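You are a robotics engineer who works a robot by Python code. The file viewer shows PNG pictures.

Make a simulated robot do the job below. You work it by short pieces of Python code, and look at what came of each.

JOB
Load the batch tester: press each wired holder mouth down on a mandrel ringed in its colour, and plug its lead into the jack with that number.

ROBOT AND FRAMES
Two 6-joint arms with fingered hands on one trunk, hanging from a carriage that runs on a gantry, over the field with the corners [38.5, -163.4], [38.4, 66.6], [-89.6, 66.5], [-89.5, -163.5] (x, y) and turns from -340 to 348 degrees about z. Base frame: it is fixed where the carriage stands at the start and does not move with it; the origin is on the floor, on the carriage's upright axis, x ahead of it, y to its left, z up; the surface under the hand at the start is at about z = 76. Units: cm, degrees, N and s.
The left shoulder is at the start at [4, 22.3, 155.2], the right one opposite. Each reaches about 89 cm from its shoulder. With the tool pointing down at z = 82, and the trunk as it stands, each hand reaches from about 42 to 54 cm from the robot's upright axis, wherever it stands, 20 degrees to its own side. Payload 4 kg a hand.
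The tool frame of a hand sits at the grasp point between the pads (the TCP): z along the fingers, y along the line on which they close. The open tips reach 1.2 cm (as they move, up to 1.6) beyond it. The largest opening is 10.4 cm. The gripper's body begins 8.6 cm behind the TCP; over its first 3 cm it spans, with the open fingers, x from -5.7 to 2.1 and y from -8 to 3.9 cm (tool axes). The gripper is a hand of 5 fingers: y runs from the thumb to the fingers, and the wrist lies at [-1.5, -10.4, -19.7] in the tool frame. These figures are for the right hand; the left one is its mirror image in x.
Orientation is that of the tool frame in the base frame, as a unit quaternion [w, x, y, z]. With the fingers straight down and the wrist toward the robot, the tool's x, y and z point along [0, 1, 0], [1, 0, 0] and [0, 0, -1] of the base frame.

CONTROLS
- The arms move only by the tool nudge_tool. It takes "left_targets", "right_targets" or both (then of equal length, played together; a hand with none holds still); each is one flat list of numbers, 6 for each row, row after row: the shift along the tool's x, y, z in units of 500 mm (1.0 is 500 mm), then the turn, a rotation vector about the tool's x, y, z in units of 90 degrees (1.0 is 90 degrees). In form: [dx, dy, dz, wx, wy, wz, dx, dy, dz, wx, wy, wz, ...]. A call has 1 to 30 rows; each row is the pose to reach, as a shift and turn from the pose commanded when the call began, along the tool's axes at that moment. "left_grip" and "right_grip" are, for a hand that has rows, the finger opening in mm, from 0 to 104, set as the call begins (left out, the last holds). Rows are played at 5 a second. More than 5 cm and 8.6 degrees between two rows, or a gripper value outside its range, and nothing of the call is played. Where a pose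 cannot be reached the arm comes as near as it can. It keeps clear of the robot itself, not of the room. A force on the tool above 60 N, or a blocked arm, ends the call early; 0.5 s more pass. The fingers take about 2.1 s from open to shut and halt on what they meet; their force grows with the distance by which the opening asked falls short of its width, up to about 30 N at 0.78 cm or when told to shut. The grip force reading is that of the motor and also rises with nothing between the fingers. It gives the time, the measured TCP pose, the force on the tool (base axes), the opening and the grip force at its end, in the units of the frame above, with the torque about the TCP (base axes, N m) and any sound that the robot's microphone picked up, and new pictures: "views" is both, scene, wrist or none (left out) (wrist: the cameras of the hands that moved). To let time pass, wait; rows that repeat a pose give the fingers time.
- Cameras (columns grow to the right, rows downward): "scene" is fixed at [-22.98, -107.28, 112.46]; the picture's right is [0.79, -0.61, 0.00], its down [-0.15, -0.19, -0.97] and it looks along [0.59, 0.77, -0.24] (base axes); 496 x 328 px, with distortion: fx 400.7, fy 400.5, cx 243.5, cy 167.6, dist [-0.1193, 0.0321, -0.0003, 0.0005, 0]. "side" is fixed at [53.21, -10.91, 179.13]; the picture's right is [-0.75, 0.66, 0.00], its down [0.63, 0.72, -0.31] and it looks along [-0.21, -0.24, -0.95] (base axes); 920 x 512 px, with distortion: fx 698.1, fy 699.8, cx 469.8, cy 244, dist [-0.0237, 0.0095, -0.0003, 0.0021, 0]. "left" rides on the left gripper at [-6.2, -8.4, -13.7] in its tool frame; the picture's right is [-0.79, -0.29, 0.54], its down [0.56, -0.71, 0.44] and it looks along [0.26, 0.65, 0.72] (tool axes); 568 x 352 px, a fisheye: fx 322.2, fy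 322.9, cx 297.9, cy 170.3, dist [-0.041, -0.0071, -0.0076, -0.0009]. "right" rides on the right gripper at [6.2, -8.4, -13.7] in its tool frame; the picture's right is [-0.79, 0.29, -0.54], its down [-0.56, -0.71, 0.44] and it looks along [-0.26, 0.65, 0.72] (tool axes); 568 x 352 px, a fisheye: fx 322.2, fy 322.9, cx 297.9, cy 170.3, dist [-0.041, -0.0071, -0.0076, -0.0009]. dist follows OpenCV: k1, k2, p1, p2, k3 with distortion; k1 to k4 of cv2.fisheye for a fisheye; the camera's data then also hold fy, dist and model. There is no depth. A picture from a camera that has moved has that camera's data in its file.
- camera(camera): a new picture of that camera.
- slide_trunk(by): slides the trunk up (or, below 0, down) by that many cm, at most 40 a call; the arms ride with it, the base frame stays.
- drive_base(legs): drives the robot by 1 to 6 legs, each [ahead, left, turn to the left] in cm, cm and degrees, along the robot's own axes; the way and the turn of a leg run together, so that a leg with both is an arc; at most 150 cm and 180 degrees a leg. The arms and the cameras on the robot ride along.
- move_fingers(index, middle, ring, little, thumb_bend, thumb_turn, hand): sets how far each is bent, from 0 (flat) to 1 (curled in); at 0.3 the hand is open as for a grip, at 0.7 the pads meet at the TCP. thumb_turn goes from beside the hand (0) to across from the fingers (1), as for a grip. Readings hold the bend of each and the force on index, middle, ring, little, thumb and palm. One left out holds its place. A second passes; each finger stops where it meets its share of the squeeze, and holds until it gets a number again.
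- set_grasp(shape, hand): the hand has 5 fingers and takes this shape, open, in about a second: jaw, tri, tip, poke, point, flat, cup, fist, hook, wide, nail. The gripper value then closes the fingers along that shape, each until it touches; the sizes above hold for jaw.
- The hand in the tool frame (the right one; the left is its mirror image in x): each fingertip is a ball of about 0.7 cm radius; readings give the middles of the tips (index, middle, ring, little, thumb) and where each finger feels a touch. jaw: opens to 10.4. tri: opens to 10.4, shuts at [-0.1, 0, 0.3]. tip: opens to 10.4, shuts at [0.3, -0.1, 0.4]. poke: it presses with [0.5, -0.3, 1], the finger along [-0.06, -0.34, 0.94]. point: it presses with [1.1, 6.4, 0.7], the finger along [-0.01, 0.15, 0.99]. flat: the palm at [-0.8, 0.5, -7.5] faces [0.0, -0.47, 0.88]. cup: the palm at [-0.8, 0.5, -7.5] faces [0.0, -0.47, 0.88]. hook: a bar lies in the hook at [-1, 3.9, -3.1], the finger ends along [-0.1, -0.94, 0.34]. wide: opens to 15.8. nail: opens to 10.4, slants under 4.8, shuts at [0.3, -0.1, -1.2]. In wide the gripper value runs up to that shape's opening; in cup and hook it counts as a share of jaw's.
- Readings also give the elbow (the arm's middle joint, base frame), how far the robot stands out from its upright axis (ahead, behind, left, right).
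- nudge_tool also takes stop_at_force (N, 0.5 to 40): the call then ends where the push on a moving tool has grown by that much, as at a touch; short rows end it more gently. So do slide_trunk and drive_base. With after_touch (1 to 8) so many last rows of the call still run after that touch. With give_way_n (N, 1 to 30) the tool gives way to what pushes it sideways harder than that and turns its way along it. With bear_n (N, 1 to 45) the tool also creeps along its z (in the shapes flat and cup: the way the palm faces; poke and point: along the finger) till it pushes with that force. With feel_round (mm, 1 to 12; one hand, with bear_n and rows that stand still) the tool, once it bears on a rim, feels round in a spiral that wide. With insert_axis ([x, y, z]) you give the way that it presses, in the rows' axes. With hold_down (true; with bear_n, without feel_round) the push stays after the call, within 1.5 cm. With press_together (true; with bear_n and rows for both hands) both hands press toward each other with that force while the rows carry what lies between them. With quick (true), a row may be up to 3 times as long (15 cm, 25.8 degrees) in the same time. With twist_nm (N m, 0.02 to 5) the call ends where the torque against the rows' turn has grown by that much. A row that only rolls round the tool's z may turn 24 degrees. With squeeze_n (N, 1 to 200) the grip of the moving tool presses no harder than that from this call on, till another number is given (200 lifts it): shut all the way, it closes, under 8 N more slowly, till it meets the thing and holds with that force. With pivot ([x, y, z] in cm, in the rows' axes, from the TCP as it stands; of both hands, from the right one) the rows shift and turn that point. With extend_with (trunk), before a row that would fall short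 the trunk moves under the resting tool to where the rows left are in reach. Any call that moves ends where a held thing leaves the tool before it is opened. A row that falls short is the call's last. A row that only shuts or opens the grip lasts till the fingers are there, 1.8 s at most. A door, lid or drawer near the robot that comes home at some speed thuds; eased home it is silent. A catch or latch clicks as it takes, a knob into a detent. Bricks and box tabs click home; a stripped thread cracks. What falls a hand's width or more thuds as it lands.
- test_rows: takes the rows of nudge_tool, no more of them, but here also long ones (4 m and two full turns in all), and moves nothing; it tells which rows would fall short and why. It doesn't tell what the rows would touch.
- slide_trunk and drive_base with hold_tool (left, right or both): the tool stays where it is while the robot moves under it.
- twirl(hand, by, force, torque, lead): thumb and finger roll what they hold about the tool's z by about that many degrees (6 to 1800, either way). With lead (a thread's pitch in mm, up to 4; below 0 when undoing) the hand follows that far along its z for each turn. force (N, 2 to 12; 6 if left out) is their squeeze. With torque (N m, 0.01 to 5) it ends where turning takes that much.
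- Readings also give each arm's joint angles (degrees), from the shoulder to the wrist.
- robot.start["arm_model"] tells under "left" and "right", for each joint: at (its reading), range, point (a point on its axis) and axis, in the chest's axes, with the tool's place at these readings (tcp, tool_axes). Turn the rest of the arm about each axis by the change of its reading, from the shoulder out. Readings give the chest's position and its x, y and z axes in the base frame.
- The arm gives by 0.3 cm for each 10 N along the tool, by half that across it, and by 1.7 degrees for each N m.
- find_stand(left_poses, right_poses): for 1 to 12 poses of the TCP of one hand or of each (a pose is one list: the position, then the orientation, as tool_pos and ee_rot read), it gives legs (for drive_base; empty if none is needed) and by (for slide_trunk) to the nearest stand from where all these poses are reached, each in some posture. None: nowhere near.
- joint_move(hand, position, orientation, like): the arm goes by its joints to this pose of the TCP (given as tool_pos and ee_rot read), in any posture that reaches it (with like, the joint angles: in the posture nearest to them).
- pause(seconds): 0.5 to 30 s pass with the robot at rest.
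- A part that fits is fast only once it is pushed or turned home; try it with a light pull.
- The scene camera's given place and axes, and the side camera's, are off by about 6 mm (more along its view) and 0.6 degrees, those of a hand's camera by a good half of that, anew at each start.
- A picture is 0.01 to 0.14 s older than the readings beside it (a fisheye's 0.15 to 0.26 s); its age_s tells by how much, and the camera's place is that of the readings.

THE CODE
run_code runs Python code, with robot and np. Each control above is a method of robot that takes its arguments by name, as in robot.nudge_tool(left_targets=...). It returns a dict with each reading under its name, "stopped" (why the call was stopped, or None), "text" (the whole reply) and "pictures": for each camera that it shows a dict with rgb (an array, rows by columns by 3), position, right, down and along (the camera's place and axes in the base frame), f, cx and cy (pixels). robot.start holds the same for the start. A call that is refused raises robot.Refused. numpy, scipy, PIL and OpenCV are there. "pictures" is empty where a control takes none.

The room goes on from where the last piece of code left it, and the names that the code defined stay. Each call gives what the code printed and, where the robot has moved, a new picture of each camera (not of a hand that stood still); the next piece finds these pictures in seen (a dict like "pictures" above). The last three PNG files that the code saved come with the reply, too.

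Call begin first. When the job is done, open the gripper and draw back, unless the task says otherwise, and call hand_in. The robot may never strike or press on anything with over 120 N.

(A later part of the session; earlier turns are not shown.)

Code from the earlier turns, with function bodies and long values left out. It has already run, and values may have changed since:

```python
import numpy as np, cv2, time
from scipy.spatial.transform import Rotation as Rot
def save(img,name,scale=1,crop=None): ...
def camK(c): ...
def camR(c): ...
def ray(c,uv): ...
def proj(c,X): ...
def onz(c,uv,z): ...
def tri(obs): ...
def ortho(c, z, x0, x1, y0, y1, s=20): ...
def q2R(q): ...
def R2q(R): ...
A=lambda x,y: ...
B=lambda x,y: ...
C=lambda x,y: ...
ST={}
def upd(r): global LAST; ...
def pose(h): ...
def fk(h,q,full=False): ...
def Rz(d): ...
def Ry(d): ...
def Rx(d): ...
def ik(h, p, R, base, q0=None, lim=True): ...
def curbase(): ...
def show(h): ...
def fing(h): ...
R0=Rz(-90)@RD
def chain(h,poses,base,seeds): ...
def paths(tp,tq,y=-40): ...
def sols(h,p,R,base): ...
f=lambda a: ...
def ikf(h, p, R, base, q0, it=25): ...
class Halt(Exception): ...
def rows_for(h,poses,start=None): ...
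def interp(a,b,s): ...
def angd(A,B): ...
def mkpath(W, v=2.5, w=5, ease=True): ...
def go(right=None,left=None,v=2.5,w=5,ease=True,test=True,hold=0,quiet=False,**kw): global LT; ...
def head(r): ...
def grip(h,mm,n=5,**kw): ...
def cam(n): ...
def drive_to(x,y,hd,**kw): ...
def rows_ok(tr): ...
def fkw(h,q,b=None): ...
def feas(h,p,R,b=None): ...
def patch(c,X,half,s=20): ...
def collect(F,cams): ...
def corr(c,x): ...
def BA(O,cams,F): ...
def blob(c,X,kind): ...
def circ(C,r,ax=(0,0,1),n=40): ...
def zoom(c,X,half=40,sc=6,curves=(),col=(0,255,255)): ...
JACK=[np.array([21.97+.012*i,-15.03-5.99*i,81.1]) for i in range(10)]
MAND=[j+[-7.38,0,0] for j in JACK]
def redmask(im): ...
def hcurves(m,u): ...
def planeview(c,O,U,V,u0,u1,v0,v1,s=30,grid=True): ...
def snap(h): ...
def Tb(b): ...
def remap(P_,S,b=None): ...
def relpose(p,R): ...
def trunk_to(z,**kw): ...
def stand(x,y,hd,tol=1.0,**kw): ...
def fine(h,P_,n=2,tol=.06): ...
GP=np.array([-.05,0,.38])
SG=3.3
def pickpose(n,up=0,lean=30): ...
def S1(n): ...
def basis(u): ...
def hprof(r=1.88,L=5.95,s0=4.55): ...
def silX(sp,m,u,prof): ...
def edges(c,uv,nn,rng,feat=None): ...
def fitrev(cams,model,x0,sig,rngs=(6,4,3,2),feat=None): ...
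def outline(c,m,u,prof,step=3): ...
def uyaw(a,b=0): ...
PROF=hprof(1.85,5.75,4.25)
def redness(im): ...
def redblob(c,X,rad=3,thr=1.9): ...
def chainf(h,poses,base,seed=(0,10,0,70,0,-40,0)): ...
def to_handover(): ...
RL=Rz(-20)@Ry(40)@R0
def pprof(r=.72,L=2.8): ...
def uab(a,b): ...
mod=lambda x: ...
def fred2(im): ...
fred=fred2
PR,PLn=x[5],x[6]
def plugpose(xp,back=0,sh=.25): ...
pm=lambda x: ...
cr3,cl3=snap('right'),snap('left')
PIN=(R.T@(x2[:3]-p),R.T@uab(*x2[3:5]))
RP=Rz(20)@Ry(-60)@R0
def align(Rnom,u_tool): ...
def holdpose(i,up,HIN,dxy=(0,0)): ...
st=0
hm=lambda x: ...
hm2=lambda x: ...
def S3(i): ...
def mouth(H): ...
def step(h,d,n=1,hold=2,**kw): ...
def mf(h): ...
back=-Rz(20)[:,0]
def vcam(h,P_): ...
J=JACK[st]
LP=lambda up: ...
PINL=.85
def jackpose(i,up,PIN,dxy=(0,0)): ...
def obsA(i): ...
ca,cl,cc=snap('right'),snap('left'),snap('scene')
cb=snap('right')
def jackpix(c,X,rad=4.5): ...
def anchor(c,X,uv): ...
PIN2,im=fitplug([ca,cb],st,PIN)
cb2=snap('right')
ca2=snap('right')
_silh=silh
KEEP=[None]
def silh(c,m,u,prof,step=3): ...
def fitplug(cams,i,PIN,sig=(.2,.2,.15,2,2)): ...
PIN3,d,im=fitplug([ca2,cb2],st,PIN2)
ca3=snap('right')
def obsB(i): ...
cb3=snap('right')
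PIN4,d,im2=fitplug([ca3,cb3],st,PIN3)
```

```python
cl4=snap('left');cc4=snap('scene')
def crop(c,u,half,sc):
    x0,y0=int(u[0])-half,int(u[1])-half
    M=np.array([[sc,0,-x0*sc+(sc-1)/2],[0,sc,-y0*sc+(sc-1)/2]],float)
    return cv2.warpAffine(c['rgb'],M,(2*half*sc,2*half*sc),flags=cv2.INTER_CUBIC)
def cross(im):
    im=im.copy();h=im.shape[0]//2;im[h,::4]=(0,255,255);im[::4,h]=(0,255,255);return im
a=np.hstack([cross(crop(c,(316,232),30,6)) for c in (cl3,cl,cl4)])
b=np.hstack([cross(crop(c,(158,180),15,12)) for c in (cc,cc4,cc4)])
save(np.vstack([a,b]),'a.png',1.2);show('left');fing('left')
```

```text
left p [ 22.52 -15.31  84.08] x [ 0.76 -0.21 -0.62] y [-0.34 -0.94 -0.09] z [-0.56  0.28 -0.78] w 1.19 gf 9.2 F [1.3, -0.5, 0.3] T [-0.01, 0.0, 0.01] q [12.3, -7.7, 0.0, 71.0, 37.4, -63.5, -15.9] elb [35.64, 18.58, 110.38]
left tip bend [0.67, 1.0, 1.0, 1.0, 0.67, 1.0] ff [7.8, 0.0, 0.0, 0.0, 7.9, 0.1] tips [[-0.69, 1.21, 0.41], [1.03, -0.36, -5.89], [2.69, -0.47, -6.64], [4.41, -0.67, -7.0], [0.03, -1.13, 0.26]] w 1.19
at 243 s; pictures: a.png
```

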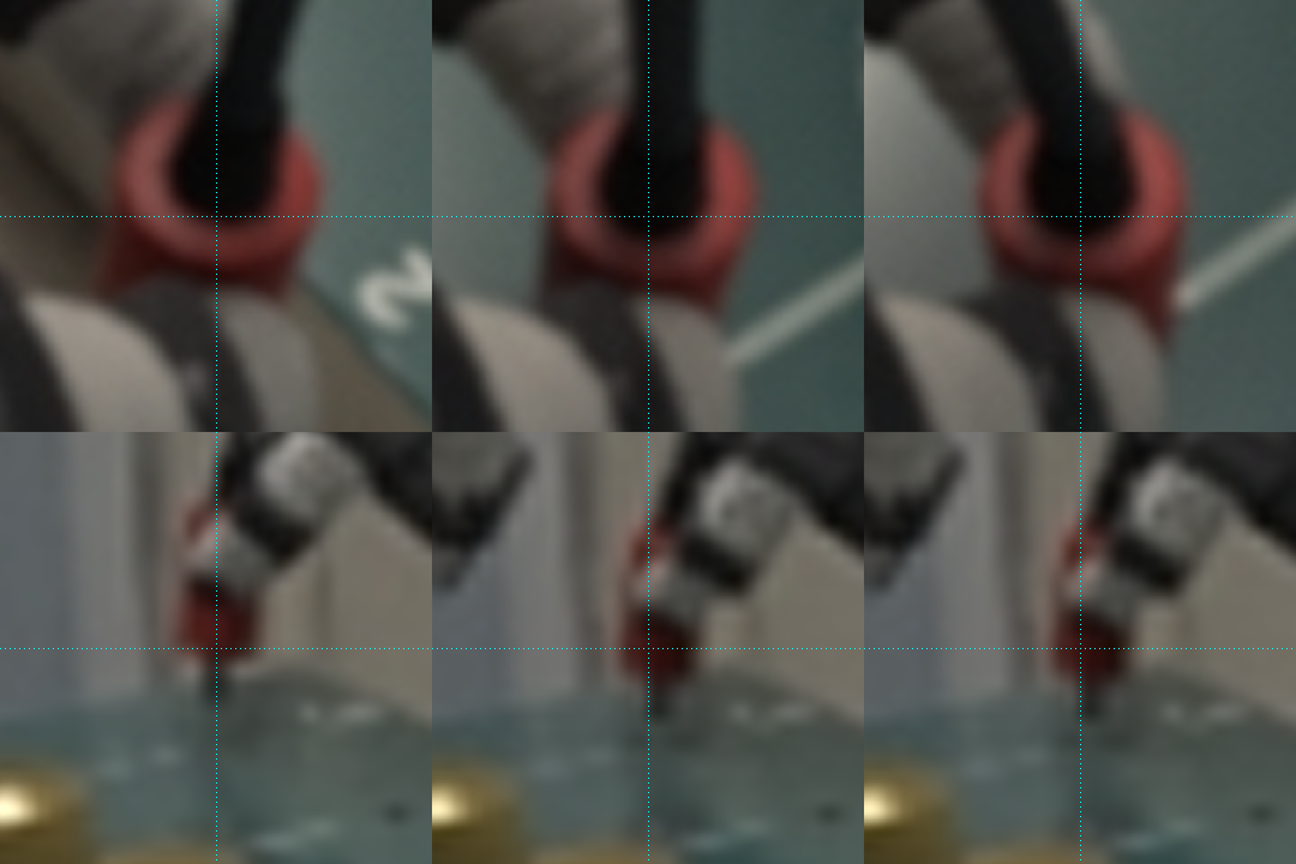

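```python
r=grip('left',0,3,squeeze_n=200);fing('left');print(ST['left_grasp_force'],ST['time_s'])
def corr_step(PINx,d,up,lim=12):
    # turn about the pin tip to make the plug upright, and shift the tip over the jack
    p,R=pose('left');tip=p+R@(PINx[0]-PINx[1]*(PLn/2+PINL));u=R@PINx[1]
    rv=Rot.align_vectors([[0,0,1.]],[u])[0].as_rotvec();a=np.degrees(np.linalg.norm(rv))
    if a>lim: rv*=lim/a
    if a<1.5: rv*=0
    n_=max(1,int(np.ceil(min(a,lim)/5)));L=[]
    for s in list(np.arange(1,n_+1)/n_)+[1]:
        Q=Rot.from_rotvec(rv*s).as_matrix();L.append((tip+s*np.array([-d[0],-d[1],up-d[2]])+Q@(p-tip),Q@R))
    return upd(robot.nudge_tool(left_targets=rows_for('left',L)))
cb3=snap('right');go(right=obsA(st),hold=1,v=3.5,w=6,test=False);ca3=snap('right')
PIN5,d,im=fitplug([ca3,cb3],st,PIN4,sig=(.2,.2,.15,3,3));print(PIN5,ST['time_s'])
r=corr_step(PIN5,d,.4);print(head(r));show('left')
ca3=snap('right');go(right=obsB(st),hold=1,v=3.5,w=6,test=False);cb3=snap('right')
PIN6,d,im2=fitplug([ca3,cb3],st,PIN5,sig=(.2,.2,.15,3,3));print(PIN6,ST['time_s'])
save(np.vstack([im,im2]),'a.png',1.2)
```

```text
left tip bend [0.67, 1.0, 1.0, 1.0, 0.67, 1.0] ff [11.5, 0.0, 0.0, 0.0, 11.4, 0.1] tips [[-0.65, 1.09, 0.33], [1.03, -0.36, -5.89], [2.69, -0.47, -6.64], [4.41, -0.67, -7.0], [0.1, -1.15, 0.32]] w 1.12
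13.8 243.8
anchor [-0.01 -0.04  0.01] anchor [0.06 0.06 0.06] 
fit d [-0.07  0.04  0.01 -0.57  0.39] tilt [1.36 5.71] tip-jack [-0.38  0.05  0.48] 0.23
(array([-0.43, -0.01,  0.71]), array([-0.53, -0.1 , -0.84])) 245.3

left p [ 22.75 -15.23  84.06] x [ 0.81 -0.22 -0.54] y [-0.33 -0.94 -0.1 ] z [-0.48  0.26 -0.84] w 1.28 gf 14.0 F [-0.6, -0.2, -0.4] T [-0.02, -0.01, 0.01] q [11.1, -10.2, 0.0, 73.7, 28.9, -63.4, -14.7] elb [34.15, 19.34, 110.19]
anchor [0.04 0.05 0.04] anchor [0.03 0.23 0.06] 
fit d [-0.14 -0.01  0.14  0.38  2.33] tilt [0.53 2.62] tip-jack [-0.16  0.09  0.51] 0.23
(array([-0.62,  0.03,  0.67]), array([-0.5 , -0.11, -0.86])) 248.3
at 248 s; pictures: scene, right, left, side, a.png
```

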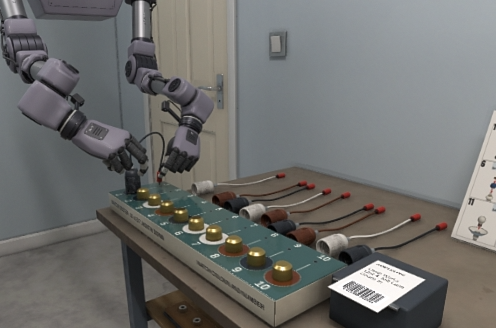

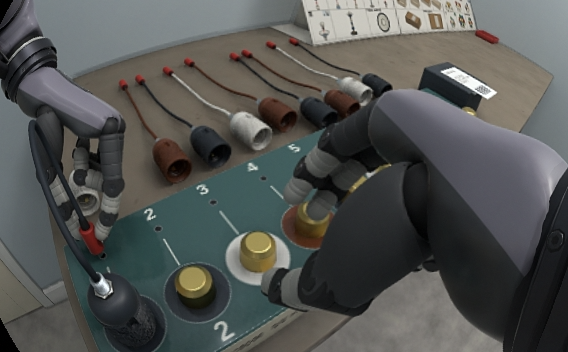

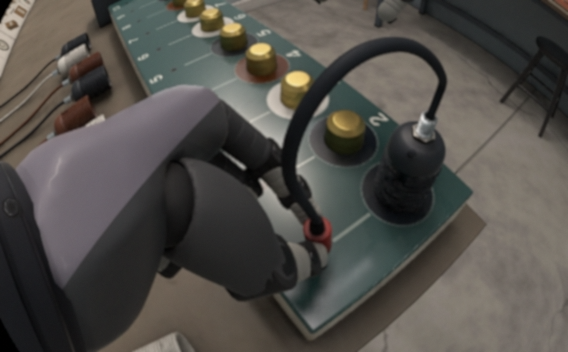

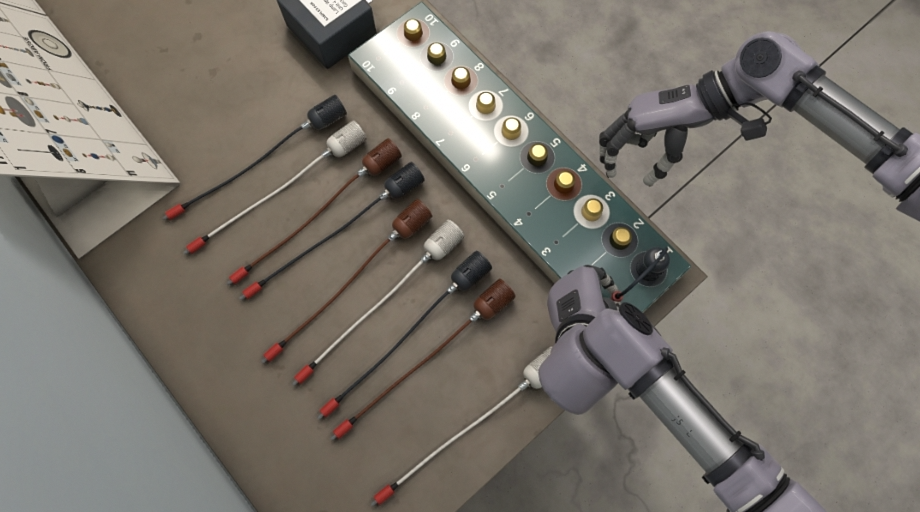

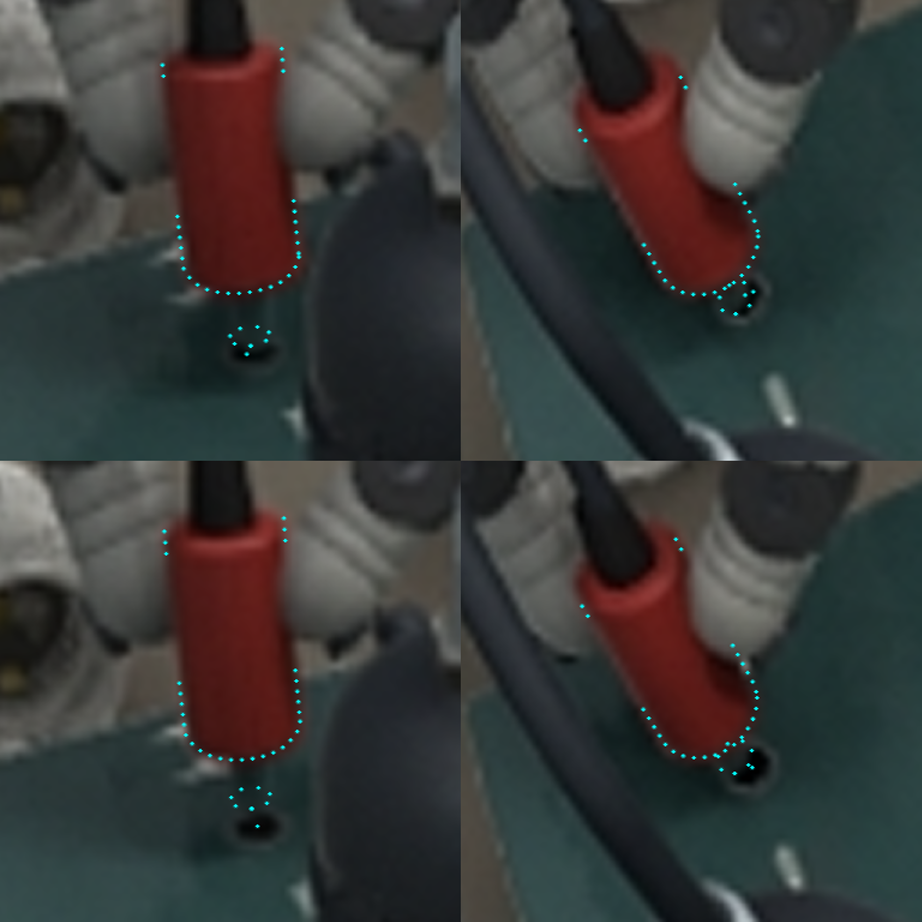

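```python
z0=pose('left')[0][2]-d[2]
step('left',[-d[0]+.04,-d[1],-.3],1,0)
r=step('left',[0,0,-1.2],8,1,stop_at_force=6);print(r['stopped'],pose('left')[0],pose('left')[0][2]-z0,ST['left_force'],r.get('sound'));fing('left')
cb3=snap('right');cc4=snap('scene');cl4=snap('left')
save(np.hstack([zoom(cb3,JACK[st]+[0,0,1.3],30,7,[JACK[st]]),crop(cc4,(158,180),15,14),crop(cl4,(316,232),30,7)]),'a.png')
```

```text
None [ 22.96 -15.4   82.5 ] -1.0622507974092343 [0.8, -1.1, 0.2] None
left tip bend [0.77, 0.96, 1.0, 1.0, 0.9, 1.0] ff [0.0, 0.0, 0.1, 0.0, 0.1, 0.0] tips [[-0.41, -1.41, -0.53], [1.04, 0.25, -5.26], [2.74, -0.53, -6.65], [4.27, -0.68, -7.07], [0.41, 1.46, -0.58]] w 0.0
at 252 s; pictures: scene, left, side, a.png
```

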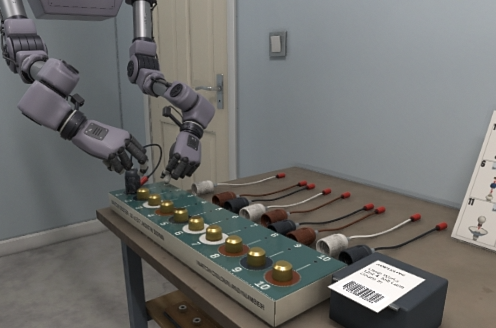

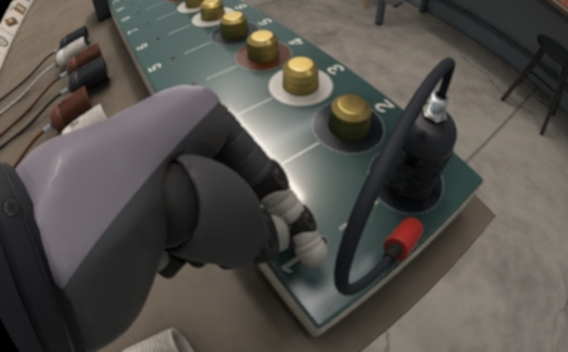

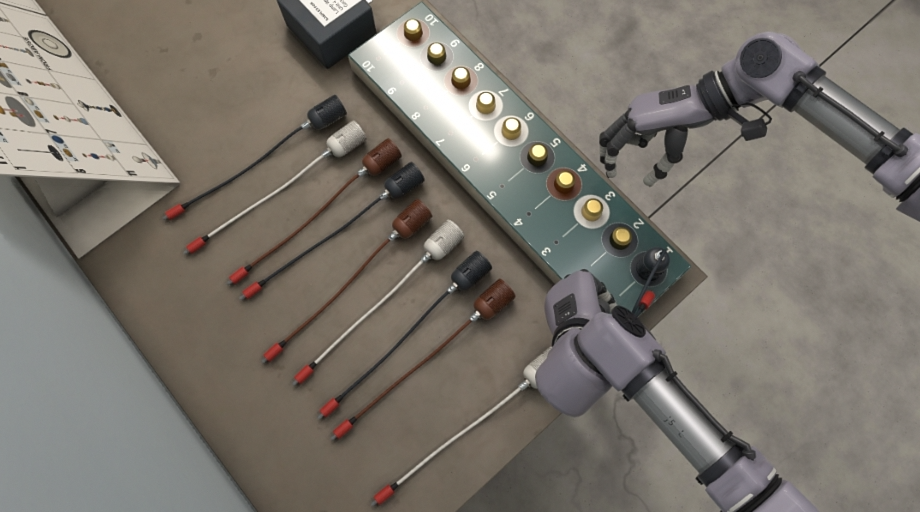

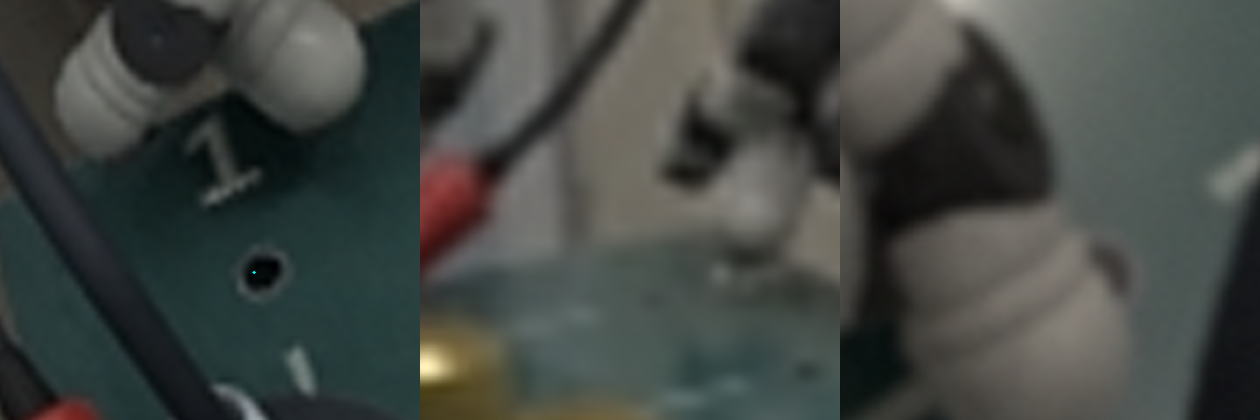

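```python
p,R=pose('left')
go(left=(p+[3,0,4],R),v=1.5,test=False)
upd(robot.set_grasp(shape='tri',hand='left'));grip('left',30,6,squeeze_n=15)
go(left=(np.array([33,JACK[st][1]+1,92.]),RL),right=(np.array([3,JACK[st][1]-1,89.]),RP));fing('left')
cr,cl,cs_,cc=snap('right'),snap('left'),snap('side'),snap('scene')
X=np.array([17.5,-11.8,82.5])
save(np.hstack([zoom(c,X+[0,-1,3],hf,s) for c,hf,s in ((cr,80,3),(cl,80,3),(cc,40,6))]),'a.png')
```

```text
left tri bend [0.58, 0.58, 0.95, 0.96, 0.59, 1.0] ff [0.0, 0.0, 0.1, 0.0, 0.1, 0.0] tips [[-0.72, 2.23, 0.39], [1.03, 2.29, 0.37], [2.64, -0.77, -5.48], [4.19, -0.98, -6.24], [0.01, -2.27, 0.25]] w 2.92
at 259 s; pictures: scene, right, left, side, a.png
```

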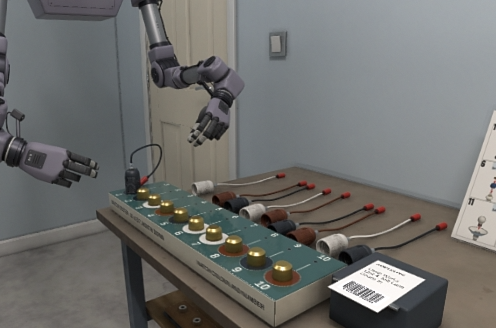

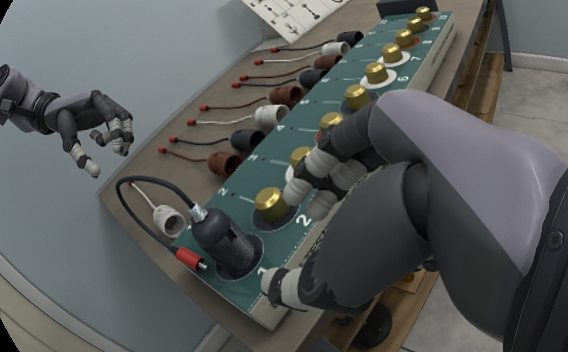

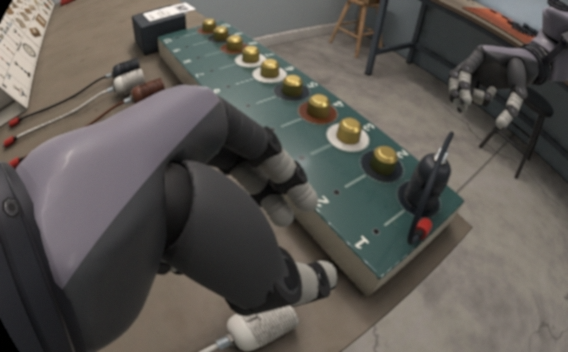

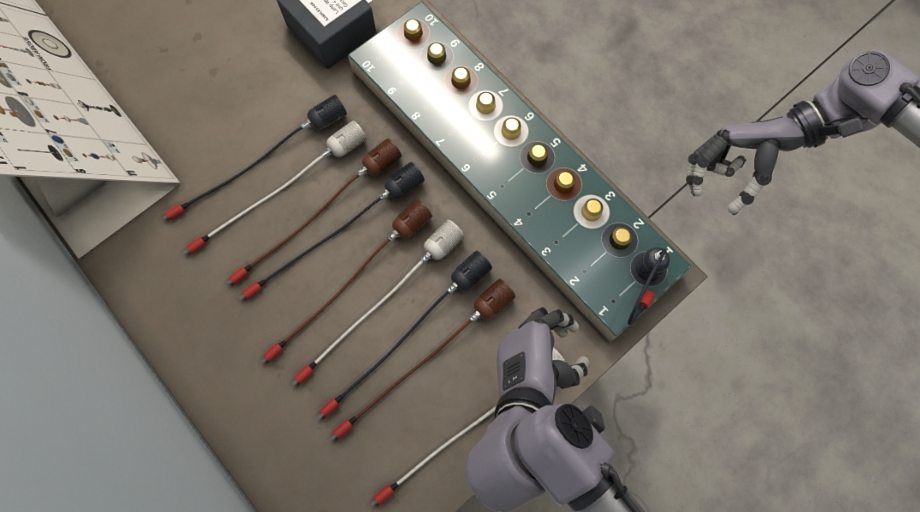

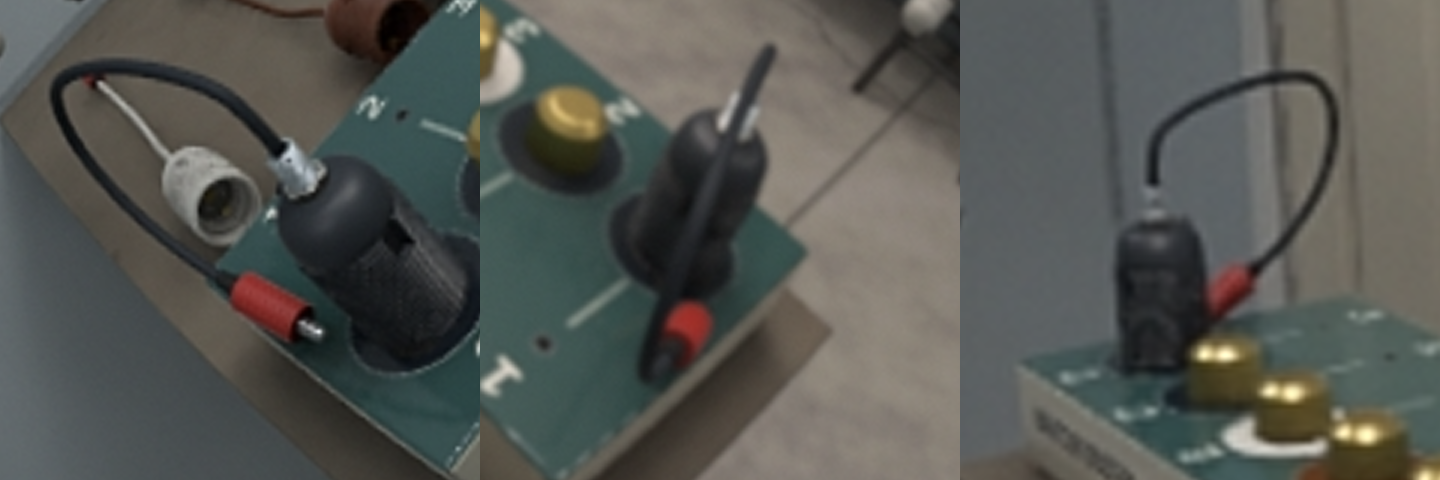

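```python
y=-20;res=[]
for lean in (-38,-45):
 for yr in (25,35):
  for yl in (-30,-45):
   for dx in (1,3,5):
    for dy in (50,54,58):
     for dz in (42,46,50):
        pr=np.array([25,y,112.]);b=(25+dx,y+dy,-90,112+dz)
        pl=pr+Rz(yr)@np.array([10.8 if lean==-38 else 10.2,0,-15.0 if lean==-38 else -14.3])
        a=chainf('right',[(pr,Rz(yr)@Ry(lean)@R0)],b);l=chainf('left',[(pl,Rz(yl)@Ry(20)@R0)],b)
        if a and l: res.append((min(a[0],l[0]),(lean,yr,yl,dx,dy,dz),a[4][0],l[4][0]))
res.sort(key=lambda r:-r[0])
for r in res[:8]: print(round(r[0],1),r[1],r[2].round(),r[3].round())
for yl in (-20,-35,-50):
  for ln in (0,10,20):
    print(yl,ln,[ (bx,round((chainf('left',[(J+[0,0,3],Rz(yl)@Ry(ln)@R0)],(bx,J[1]+47,-90,143)) or [-99])[0])) for bx in (6,10,14)])
print([(bx,f(chainf('right',[obsA(0),obsB(0)],(bx,J[1]+47,-90,143)))) for bx in (6,10,14)])
HN=(GP-SG*np.array([np.cos(np.pi/6),0,-.5]),np.array([np.cos(np.pi/6),0,-.5]))
P_=holdpose(st,0,HN,(-.08,-.13))
grip('right',50,3)
go(right=[(P_[0]+back*4+[0,0,.5],P_[1])],hold=1);r=go(right=P_,v=.8,stop_at_force=4,hold=1)
r=grip('right',0,6,squeeze_n=20);fing('right');show('right');print(r.get('right_touch'))
```

```text
4.8 (-45, 35, -45, 1, 58, 50) [ 41.  -6.   0.  39.  52. -71. -30.] [ 32.  -6.   0.  35.  40. -56. -56.]
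4.1 (-45, 35, -45, 1, 58, 46) [ 37.  -7.   0.  54.  49. -78. -21.] [ 25.  -7.   0.  54.  35. -66. -47.]
3.8 (-38, 35, -45, 3, 58, 50) [ 36.  -7.   0.  51.  45. -73. -27.] [ 33.  -7.   0.  31.  40. -54. -57.]
3.8 (-45, 35, -45, 1, 54, 50) [ 29.  -7.   0.  60.  49. -77. -23.] [ 20.  -7.   0.  55.  36. -62. -51.]
3.6 (-45, 25, -30, 1, 58, 50) [ 31.  -7.   0.  56.  47. -67. -18.] [ 26.  -6.   0.  45.  35. -50. -40.]
3.4 (-45, 25, -45, 3, 54, 50) [ 22.  -6.   0.  71.  47. -72. -15.] [ 24.  -8.   0.  48.  36. -60. -51.]
3.4 (-45, 25, -45, 3, 58, 46) [ 29.  -6.   0.  67.  46. -74. -12.] [ 29.  -8.   0.  47.  35. -63. -48.]
3.3 (-45, 35, -45, 1, 58, 42) [ 35.  -8.   0.  64.  47. -83. -15.] [ 22.  -8.   0.  66.  32. -73. -42.]
-20 0 [(6, 0), (10, -6), (14, -11)]
-20 10 [(6, 5), (10, -1), (14, -6)]
-20 20 [(6, 10), (10, 5), (14, -1)]
-35 0 [(6, 4), (10, -2), (14, -8)]
-35 10 [(6, 9), (10, 3), (14, -3)]
-35 20 [(6, 13), (10, 7), (14, 2)]
-50 0 [(6, 7), (10, 1), (14, -4)]
-50 10 [(6, 11), (10, 5), (14, 0)]
-50 20 [(6, 14), (10, 9), (14, 4)]
[(6, ([-3.0, 50.0, 24.0], [[10, -9, 70, 62, -50, -56], [33, -14, 49, 38, -58, -34]])), (10, ([0.0, 52.0, 26.0], [[10, -5, 71, 66, -52, -55], [31, -11, 53, 41, -62, -35]])), (14, ([5.0, 54.0, 27.0], [[10, 0, 72, 71, -54, -56], [30, -6, 55, 44, -64, -36]]))]
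right tri bend [0.58, 0.58, 1.0, 1.0, 0.58, 1.0] ff [8.2, 10.3, 0.0, 0.1, 17.4, 0.0] tips [[0.76, 2.27, 0.39], [-1.0, 2.32, 0.41], [-2.69, -0.52, -6.44], [-4.3, -0.84, -6.95], [-0.11, -2.27, 0.33]] w 2.99
right p [ 14.18 -15.11  84.62] x [0.47 0.17 0.86] y [ 0.35 -0.94 -0.  ] z [ 0.81  0.3  -0.5 ] w 2.99 gf 19.9 F [0.3, -1.0, 0.3] T [-0.03, 0.02, 0.04] q [18.8, -0.2, 0.0, 52.9, 71.9, -64.2, -29.0] elb [-4.18, 15.24, 111.22]
[[0.67, 1.81, 0.29], [-0.88, 1.89, 0.55], None, None, [0.01, -1.79, 0.41]]
at 266 s; pictures: scene, right, side
```

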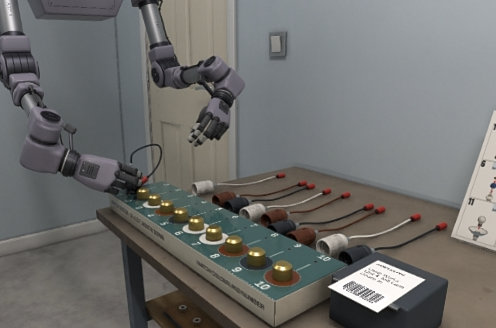

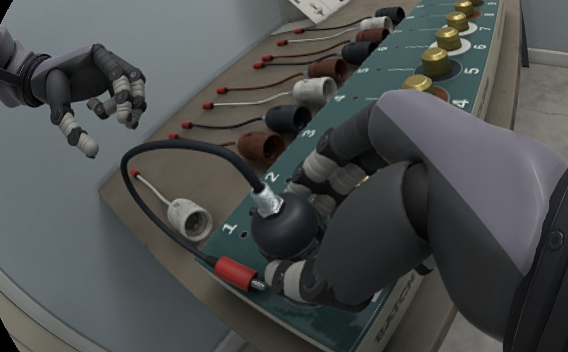

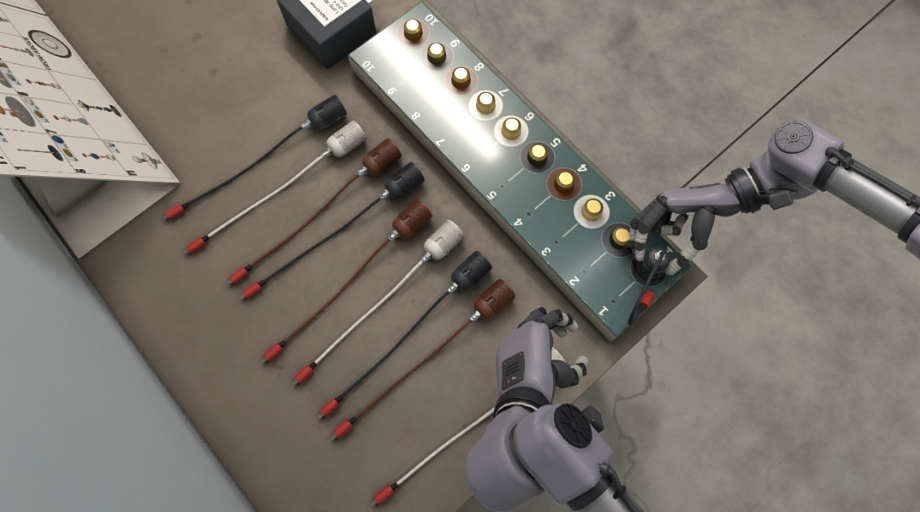

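```python
p,R=pose('right');HIN=(R.T@(MAND[st]+[-.08,-.13,0]-p),R.T@np.array([0,0,1.]))
for k in range(4):
    r=step('right',[0,0,.3],1,1);print(mouth(HIN)-MAND[st],ST['right_force'],head(r))
step('right',[0,0,3],6,0)
go(left=(np.array([40,JACK[st][1]+2,97.]),RL))
trunk_to(162)
RH=Rz(35)@Ry(-45)@R0;RL=Rz(-40)@Ry(20)@R0
y=-21;T2=(np.array([26,y,114.]),RH);S2=(28,y+56,-90,162)
drive_to(*S2[:3]);print(curbase())
PH=T2[0]+Rz(35)@np.array([10.2,0,-14.3])
go(right=T2,left=(PH+Rz(-40)@np.array([7,0,5]),RL),v=1.5,w=4);upd(robot.pause(seconds=5))
cr,cl=snap('right'),snap('left')
ob=[(c,redblob(c,PH,4)) for c in (cr,cl)];print(ob[0][1],ob[1][1]);show('right');show('left')
X,e=tri(ob);print(X,e,X-PH)
x,e=fitrev([cr,cl],pm,np.r_[X+[0,0,.3],0,0],[.3,.3,.3,8,8],feat=fred);print(x,e)
save(np.hstack([zoom(c,X,50,5,[outline(c,*pm(x))]) for c in (cr,cl)]),'a.png')
```

```text
[-0.09 -0.15  0.17] [-0.4, -2.7, -7.4] 
[ 0.03 -0.13  0.3 ] [-1.4, -1.4, -7.4] 
[-0.02 -0.16  0.87] [-0.1, -1.2, -2.1] 
[ 0.02 -0.22  1.05] [-1.6, 0.0, -3.2] 
(27.47, 34.56, -90.1, 161.78)
[243.24 294.48] [404.68 196.65]
right p [ 26.11 -20.92 114.1 ] x [0.58 0.4  0.71] y [ 0.57 -0.82 -0.  ] z [ 0.58  0.41 -0.71] w 2.88 gf 20.3 F [0.1, -0.2, -0.2] T [-0.02, 0.03, 0.02] q [31.4, -6.3, 0.0, 59.9, 49.2, -78.4, -21.1] elb [9.36, 10.09, 134.3]
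left p [ 39.7  -19.49 104.65] x [ 0.72 -0.61 -0.34] y [-0.64 -0.77  0.01] z [-0.27  0.22 -0.94] w 2.92 gf 0.0 F [0.5, 0.1, 0.7] T [0.0, -0.01, 0.0] q [24.7, -2.6, 0.0, 61.0, 36.9, -69.1, -41.0] elb [48.56, 13.64, 132.05]
[ 33.08 -16.59 100.6 ] [0.01321210123729162, 0.0132121012372927] [-1.27 -1.44  0.9 ]
[ 33.13 -16.57 100.94   0.55   1.55] 0.05524569472382685
at 285 s; pictures: scene, right, left, side, a.png
```

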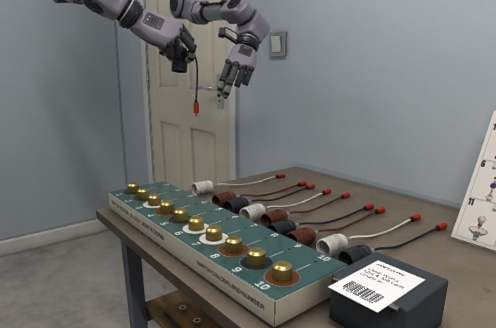

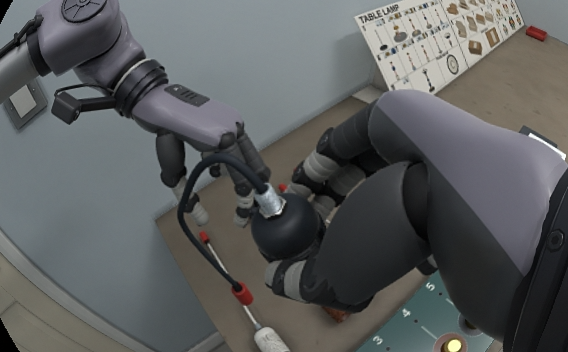

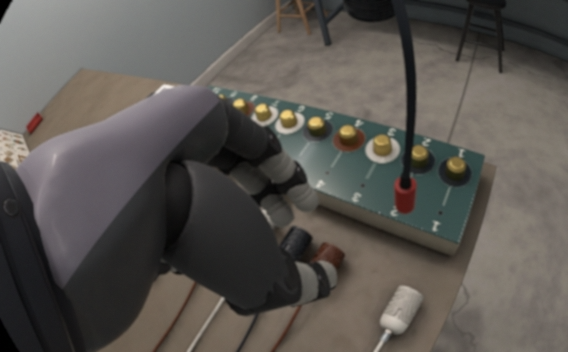

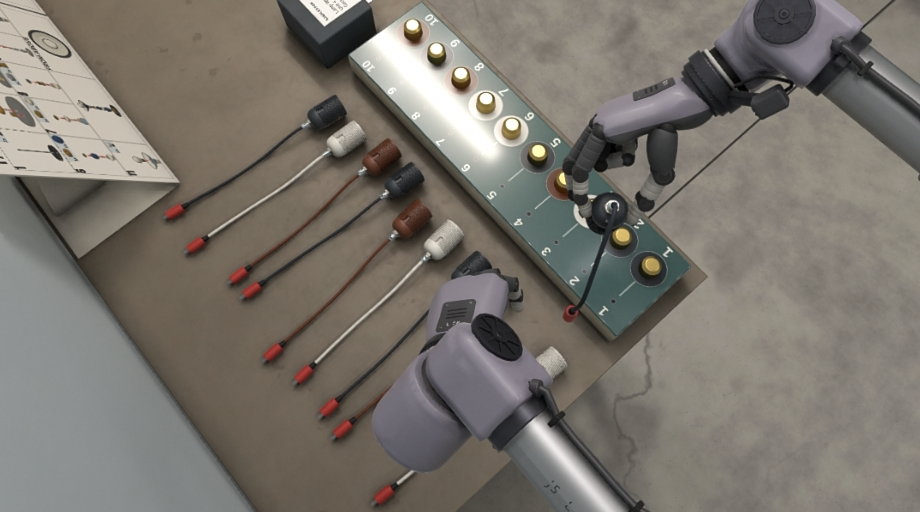

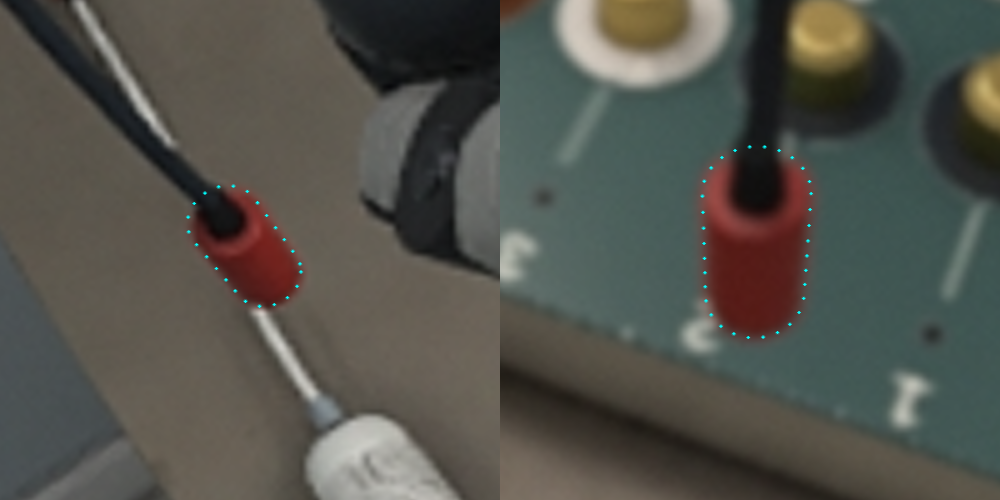

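```python
GL=np.array([.1,0,.35])
def plugpose(xp,back=0,sh=.45):
    u=uab(xp[3],xp[4]);Rr=Rot.align_vectors([u],[[0,0,1.]])[0].as_matrix()@RL
    return (xp[:3]+sh*u-Rr@GL+back*(Rz(-40)@np.array([1,0,.3])),Rr)
print(f(chainf('left',[plugpose(x,3),plugpose(x)],curbase())))
go(left=plugpose(x,3.0),v=1.5,hold=1);upd(robot.pause(seconds=1))
cr,cl=snap('right'),snap('left')
x1,e=fitrev([cr,cl],pm,x,[.3,.3,.3,4,4],feat=fred);print(x1,e)
go(left=plugpose(x1),v=1,hold=2)
cr2,cl2=snap('right'),snap('left');show('left');fing('left');print(plugpose(x1)[0])
r=grip('left',0,5,squeeze_n=15);print(head(r));fing('left');print(r.get('left_touch'),ST['left_grasp_force'])
L=[(cr2,cl2)]
for k in range(3):
    L.append((snap('right'),snap('left')));r=upd(robot.pause(seconds=4));fing('left');print(r.get('left_touch'),ST['left_grasp_force'])
save(np.vstack([np.hstack([cross(zoom(l[j],x1[:3],35,5)) for l in L]) for j in (0,1)]),'a.png')
```

```text
([2.0, 65.0, 3.0], [[24, -6, 58, 36, -66, -42], [21, -9, 61, 33, -65, -41]])
[ 33.04 -16.48 100.84   0.09   0.88] 0.20990855807903833
left p [ 32.94 -16.51 101.77] x [ 0.71 -0.6  -0.36] y [-0.64 -0.77  0.01] z [-0.29  0.22 -0.93] w 2.92 gf 0.1 F [0.5, 0.4, -0.1] T [0.01, -0.02, 0.02] q [20.7, -9.5, 0.0, 60.2, 32.0, -63.8, -41.1] elb [44.31, 15.96, 130.88]
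left tri bend [0.58, 0.58, 0.95, 0.96, 0.59, 1.0] ff [0.0, 0.0, 0.1, 0.0, 0.1, 0.0] tips [[-0.72, 2.23, 0.39], [1.03, 2.29, 0.37], [2.64, -0.77, -5.48], [4.19, -0.98, -6.24], [0.01, -2.27, 0.25]] w 2.92
[ 33.08 -16.49 101.65]

left tri bend [0.68, 0.67, 1.0, 1.0, 0.67, 1.0] ff [7.9, 6.7, 0.1, 0.0, 14.2, 0.0] tips [[-0.53, 1.04, 0.44], [1.07, 1.09, 0.38], [2.69, -0.58, -6.4], [4.18, -0.93, -6.9], [-0.05, -1.06, 0.26]] w 0.71
[[-0.31, 0.72, 0.34], [0.62, 0.83, 0.63], None, None, [0.06, -0.58, 0.2]] 15.1
left tri bend [0.67, 0.68, 1.0, 1.0, 0.67, 1.0] ff [6.0, 5.0, 0.0, 0.0, 9.4, 0.0] tips [[-0.53, 1.04, 0.44], [0.97, 1.03, 0.4], [2.72, -0.42, -6.6], [4.32, -0.73, -7.09], [-0.06, -1.22, 0.26]] w 0.65
[[-0.29, 0.7, 0.32], [0.65, 0.71, 0.49], None, None, [0.07, -0.63, 0.26]] 10.3
left tri bend [0.69, 0.67, 1.0, 1.0, 0.67, 1.0] ff [6.6, 5.8, 0.0, 0.0, 10.9, 0.0] tips [[-0.55, 0.9, 0.36], [1.03, 1.08, 0.34], [2.72, -0.42, -6.6], [4.32, -0.73, -7.09], [0.19, -1.17, 0.21]] w 0.7
[[-0.26, 0.55, 0.25], [0.6, 0.74, 0.5], None, None, [0.1, -0.72, 0.27]] 11.8
left tri bend [0.68, 0.68, 1.0, 1.0, 0.67, 1.0] ff [7.5, 6.5, 0.1, 0.0, 12.3, 0.0] tips [[-0.57, 1.04, 0.34], [1.03, 1.08, 0.34], [2.72, -0.42, -6.6], [4.32, -0.73, -7.09], [-0.05, -1.05, 0.36]] w 0.66
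[[-0.28, 0.73, 0.3], [0.68, 0.67, 0.63], None, None, [0.02, -0.62, 0.38]] 13.1
at 303 s; pictures: scene, left, side, a.png
```

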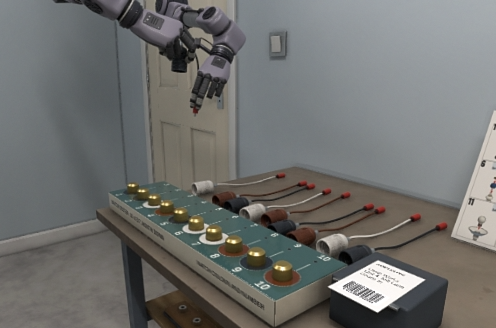

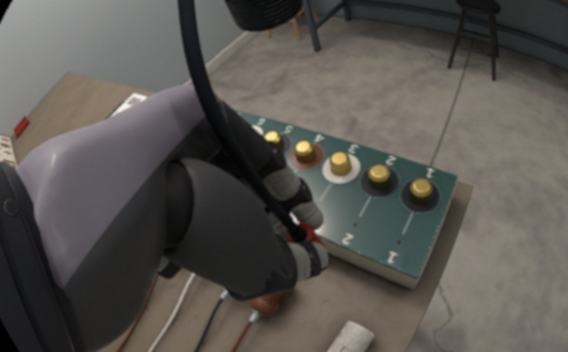

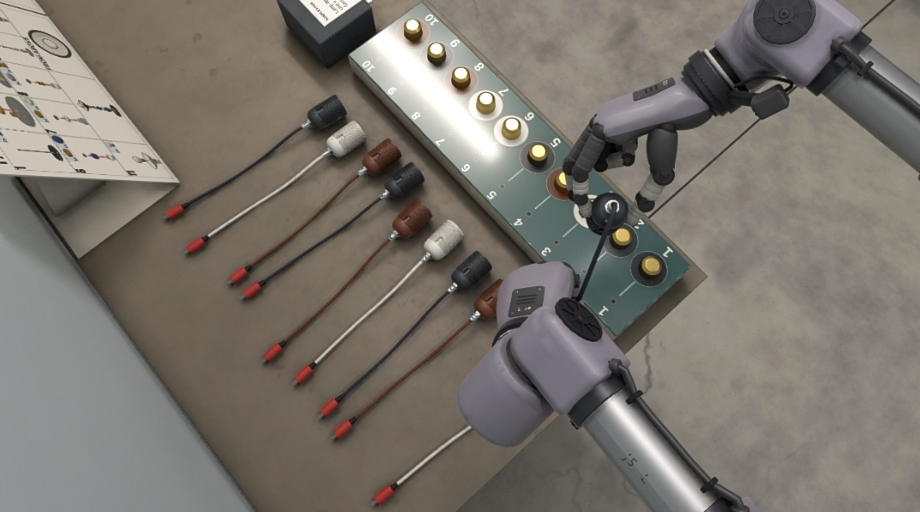

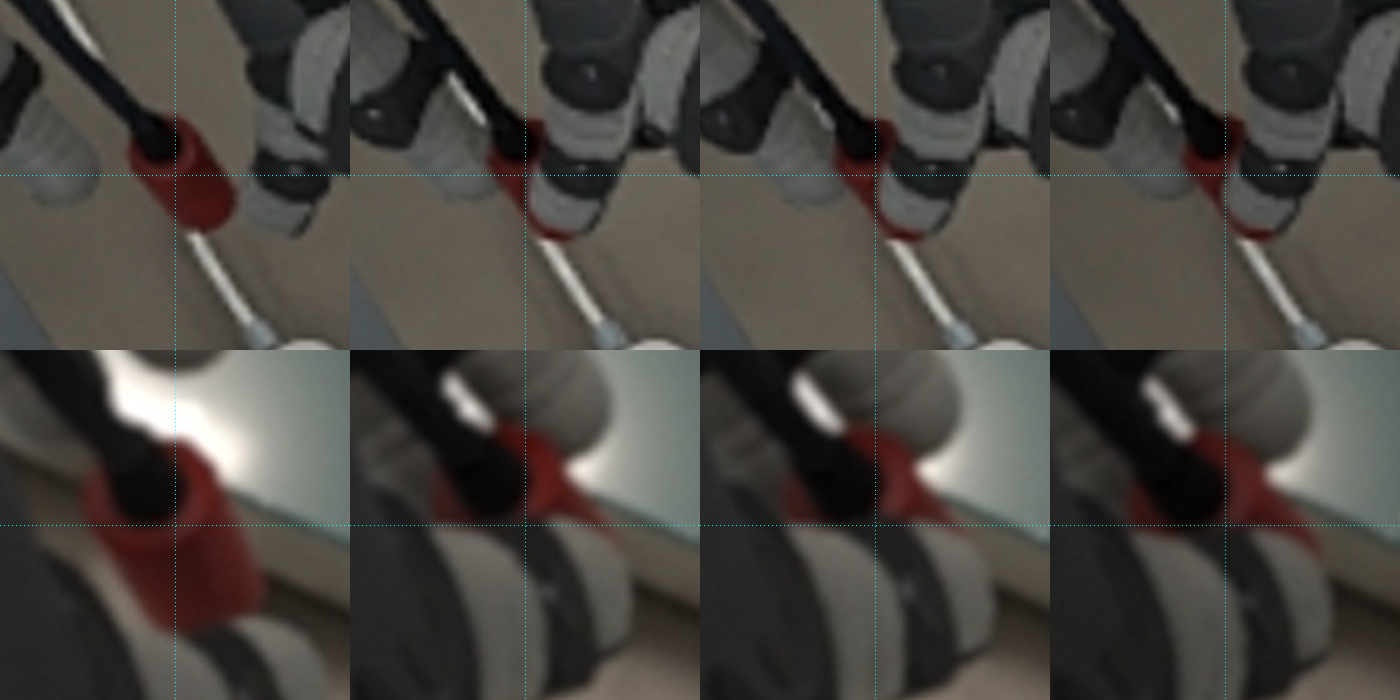

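```python
def S3(i): return (18,JACK[i][1]+47,-90,143)
def LWp(i): return (np.array([31,JACK[i][1]-1,92.]),Rz(-20)@Ry(15)@R0)
def to_station(i,HIN,up=4.5):
    S=S3(i)
    go(right=remap(holdpose(i,7,HIN),S),left=remap(LWp(i),S),v=2,w=4)
    b=curbase()
    if abs(b[1]-S[1])>3: drive_to(b[0],S[1],-90)
    stand(*S[:3]);trunk_to(S[3])
    go(right=holdpose(i,up,HIN),left=LWp(i),v=1.5,hold=2)
to_station(st,HIN);show('right');show('left');fing('left')
cr,cl,cc=snap('right'),snap('left'),snap('scene')
p,R=pose('left');PIN=(np.array([.15,0,.8]),np.array([-.1,0,-1])/1.005);Xc,u=p+R@PIN[0],R@PIN[1]
p,R=pose('right');m,uu=p+R@HIN[0],R@HIN[1]
save(np.vstack([np.hstack([zoom(c,Xc,hf,s,[outline(c,Xc-u*PLn/2,u,pprof(PR,PLn))]) for c,hf,s in ((cr,40,5),(cl,40,5),(cc,20,10))]),np.hstack([zoom(c,m+2*uu,hf,s,[outline(c,m,uu,PROF)]) for c,hf,s in ((cr,50,4),(cl,50,4),(cc,20,10))])]),'a.png')
```

```text
right p [ 14.35 -14.9   89.13] x [0.47 0.17 0.86] y [ 0.35 -0.94 -0.  ] z [ 0.81  0.3  -0.5 ] w 2.88 gf 19.9 F [-0.2, 0.2, -1.1] T [-0.01, -0.01, -0.02] q [11.0, -0.1, 0.0, 72.7, 66.9, -68.1, -16.6] elb [-3.79, 18.56, 109.61]
left p [ 30.92 -16.08  91.9 ] x [ 0.91 -0.33 -0.25] y [-0.34 -0.94 -0.  ] z [-0.24  0.09 -0.97] w 0.73 gf 14.5 F [-0.4, 0.4, -1.0] T [-0.01, 0.03, -0.02] q [4.2, -10.5, 0.0, 98.4, 15.0, -72.4, -18.1] elb [34.15, 22.66, 109.46]
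left tri bend [0.68, 0.67, 1.0, 1.0, 0.67, 1.0] ff [9.0, 7.6, 0.0, 0.0, 13.8, 0.1] tips [[-0.57, 1.04, 0.34], [1.03, 1.08, 0.34], [2.72, -0.42, -6.6], [4.32, -0.73, -7.09], [-0.05, -1.05, 0.36]] w 0.73
at 311 s; pictures: scene, right, left, side, a.png
```

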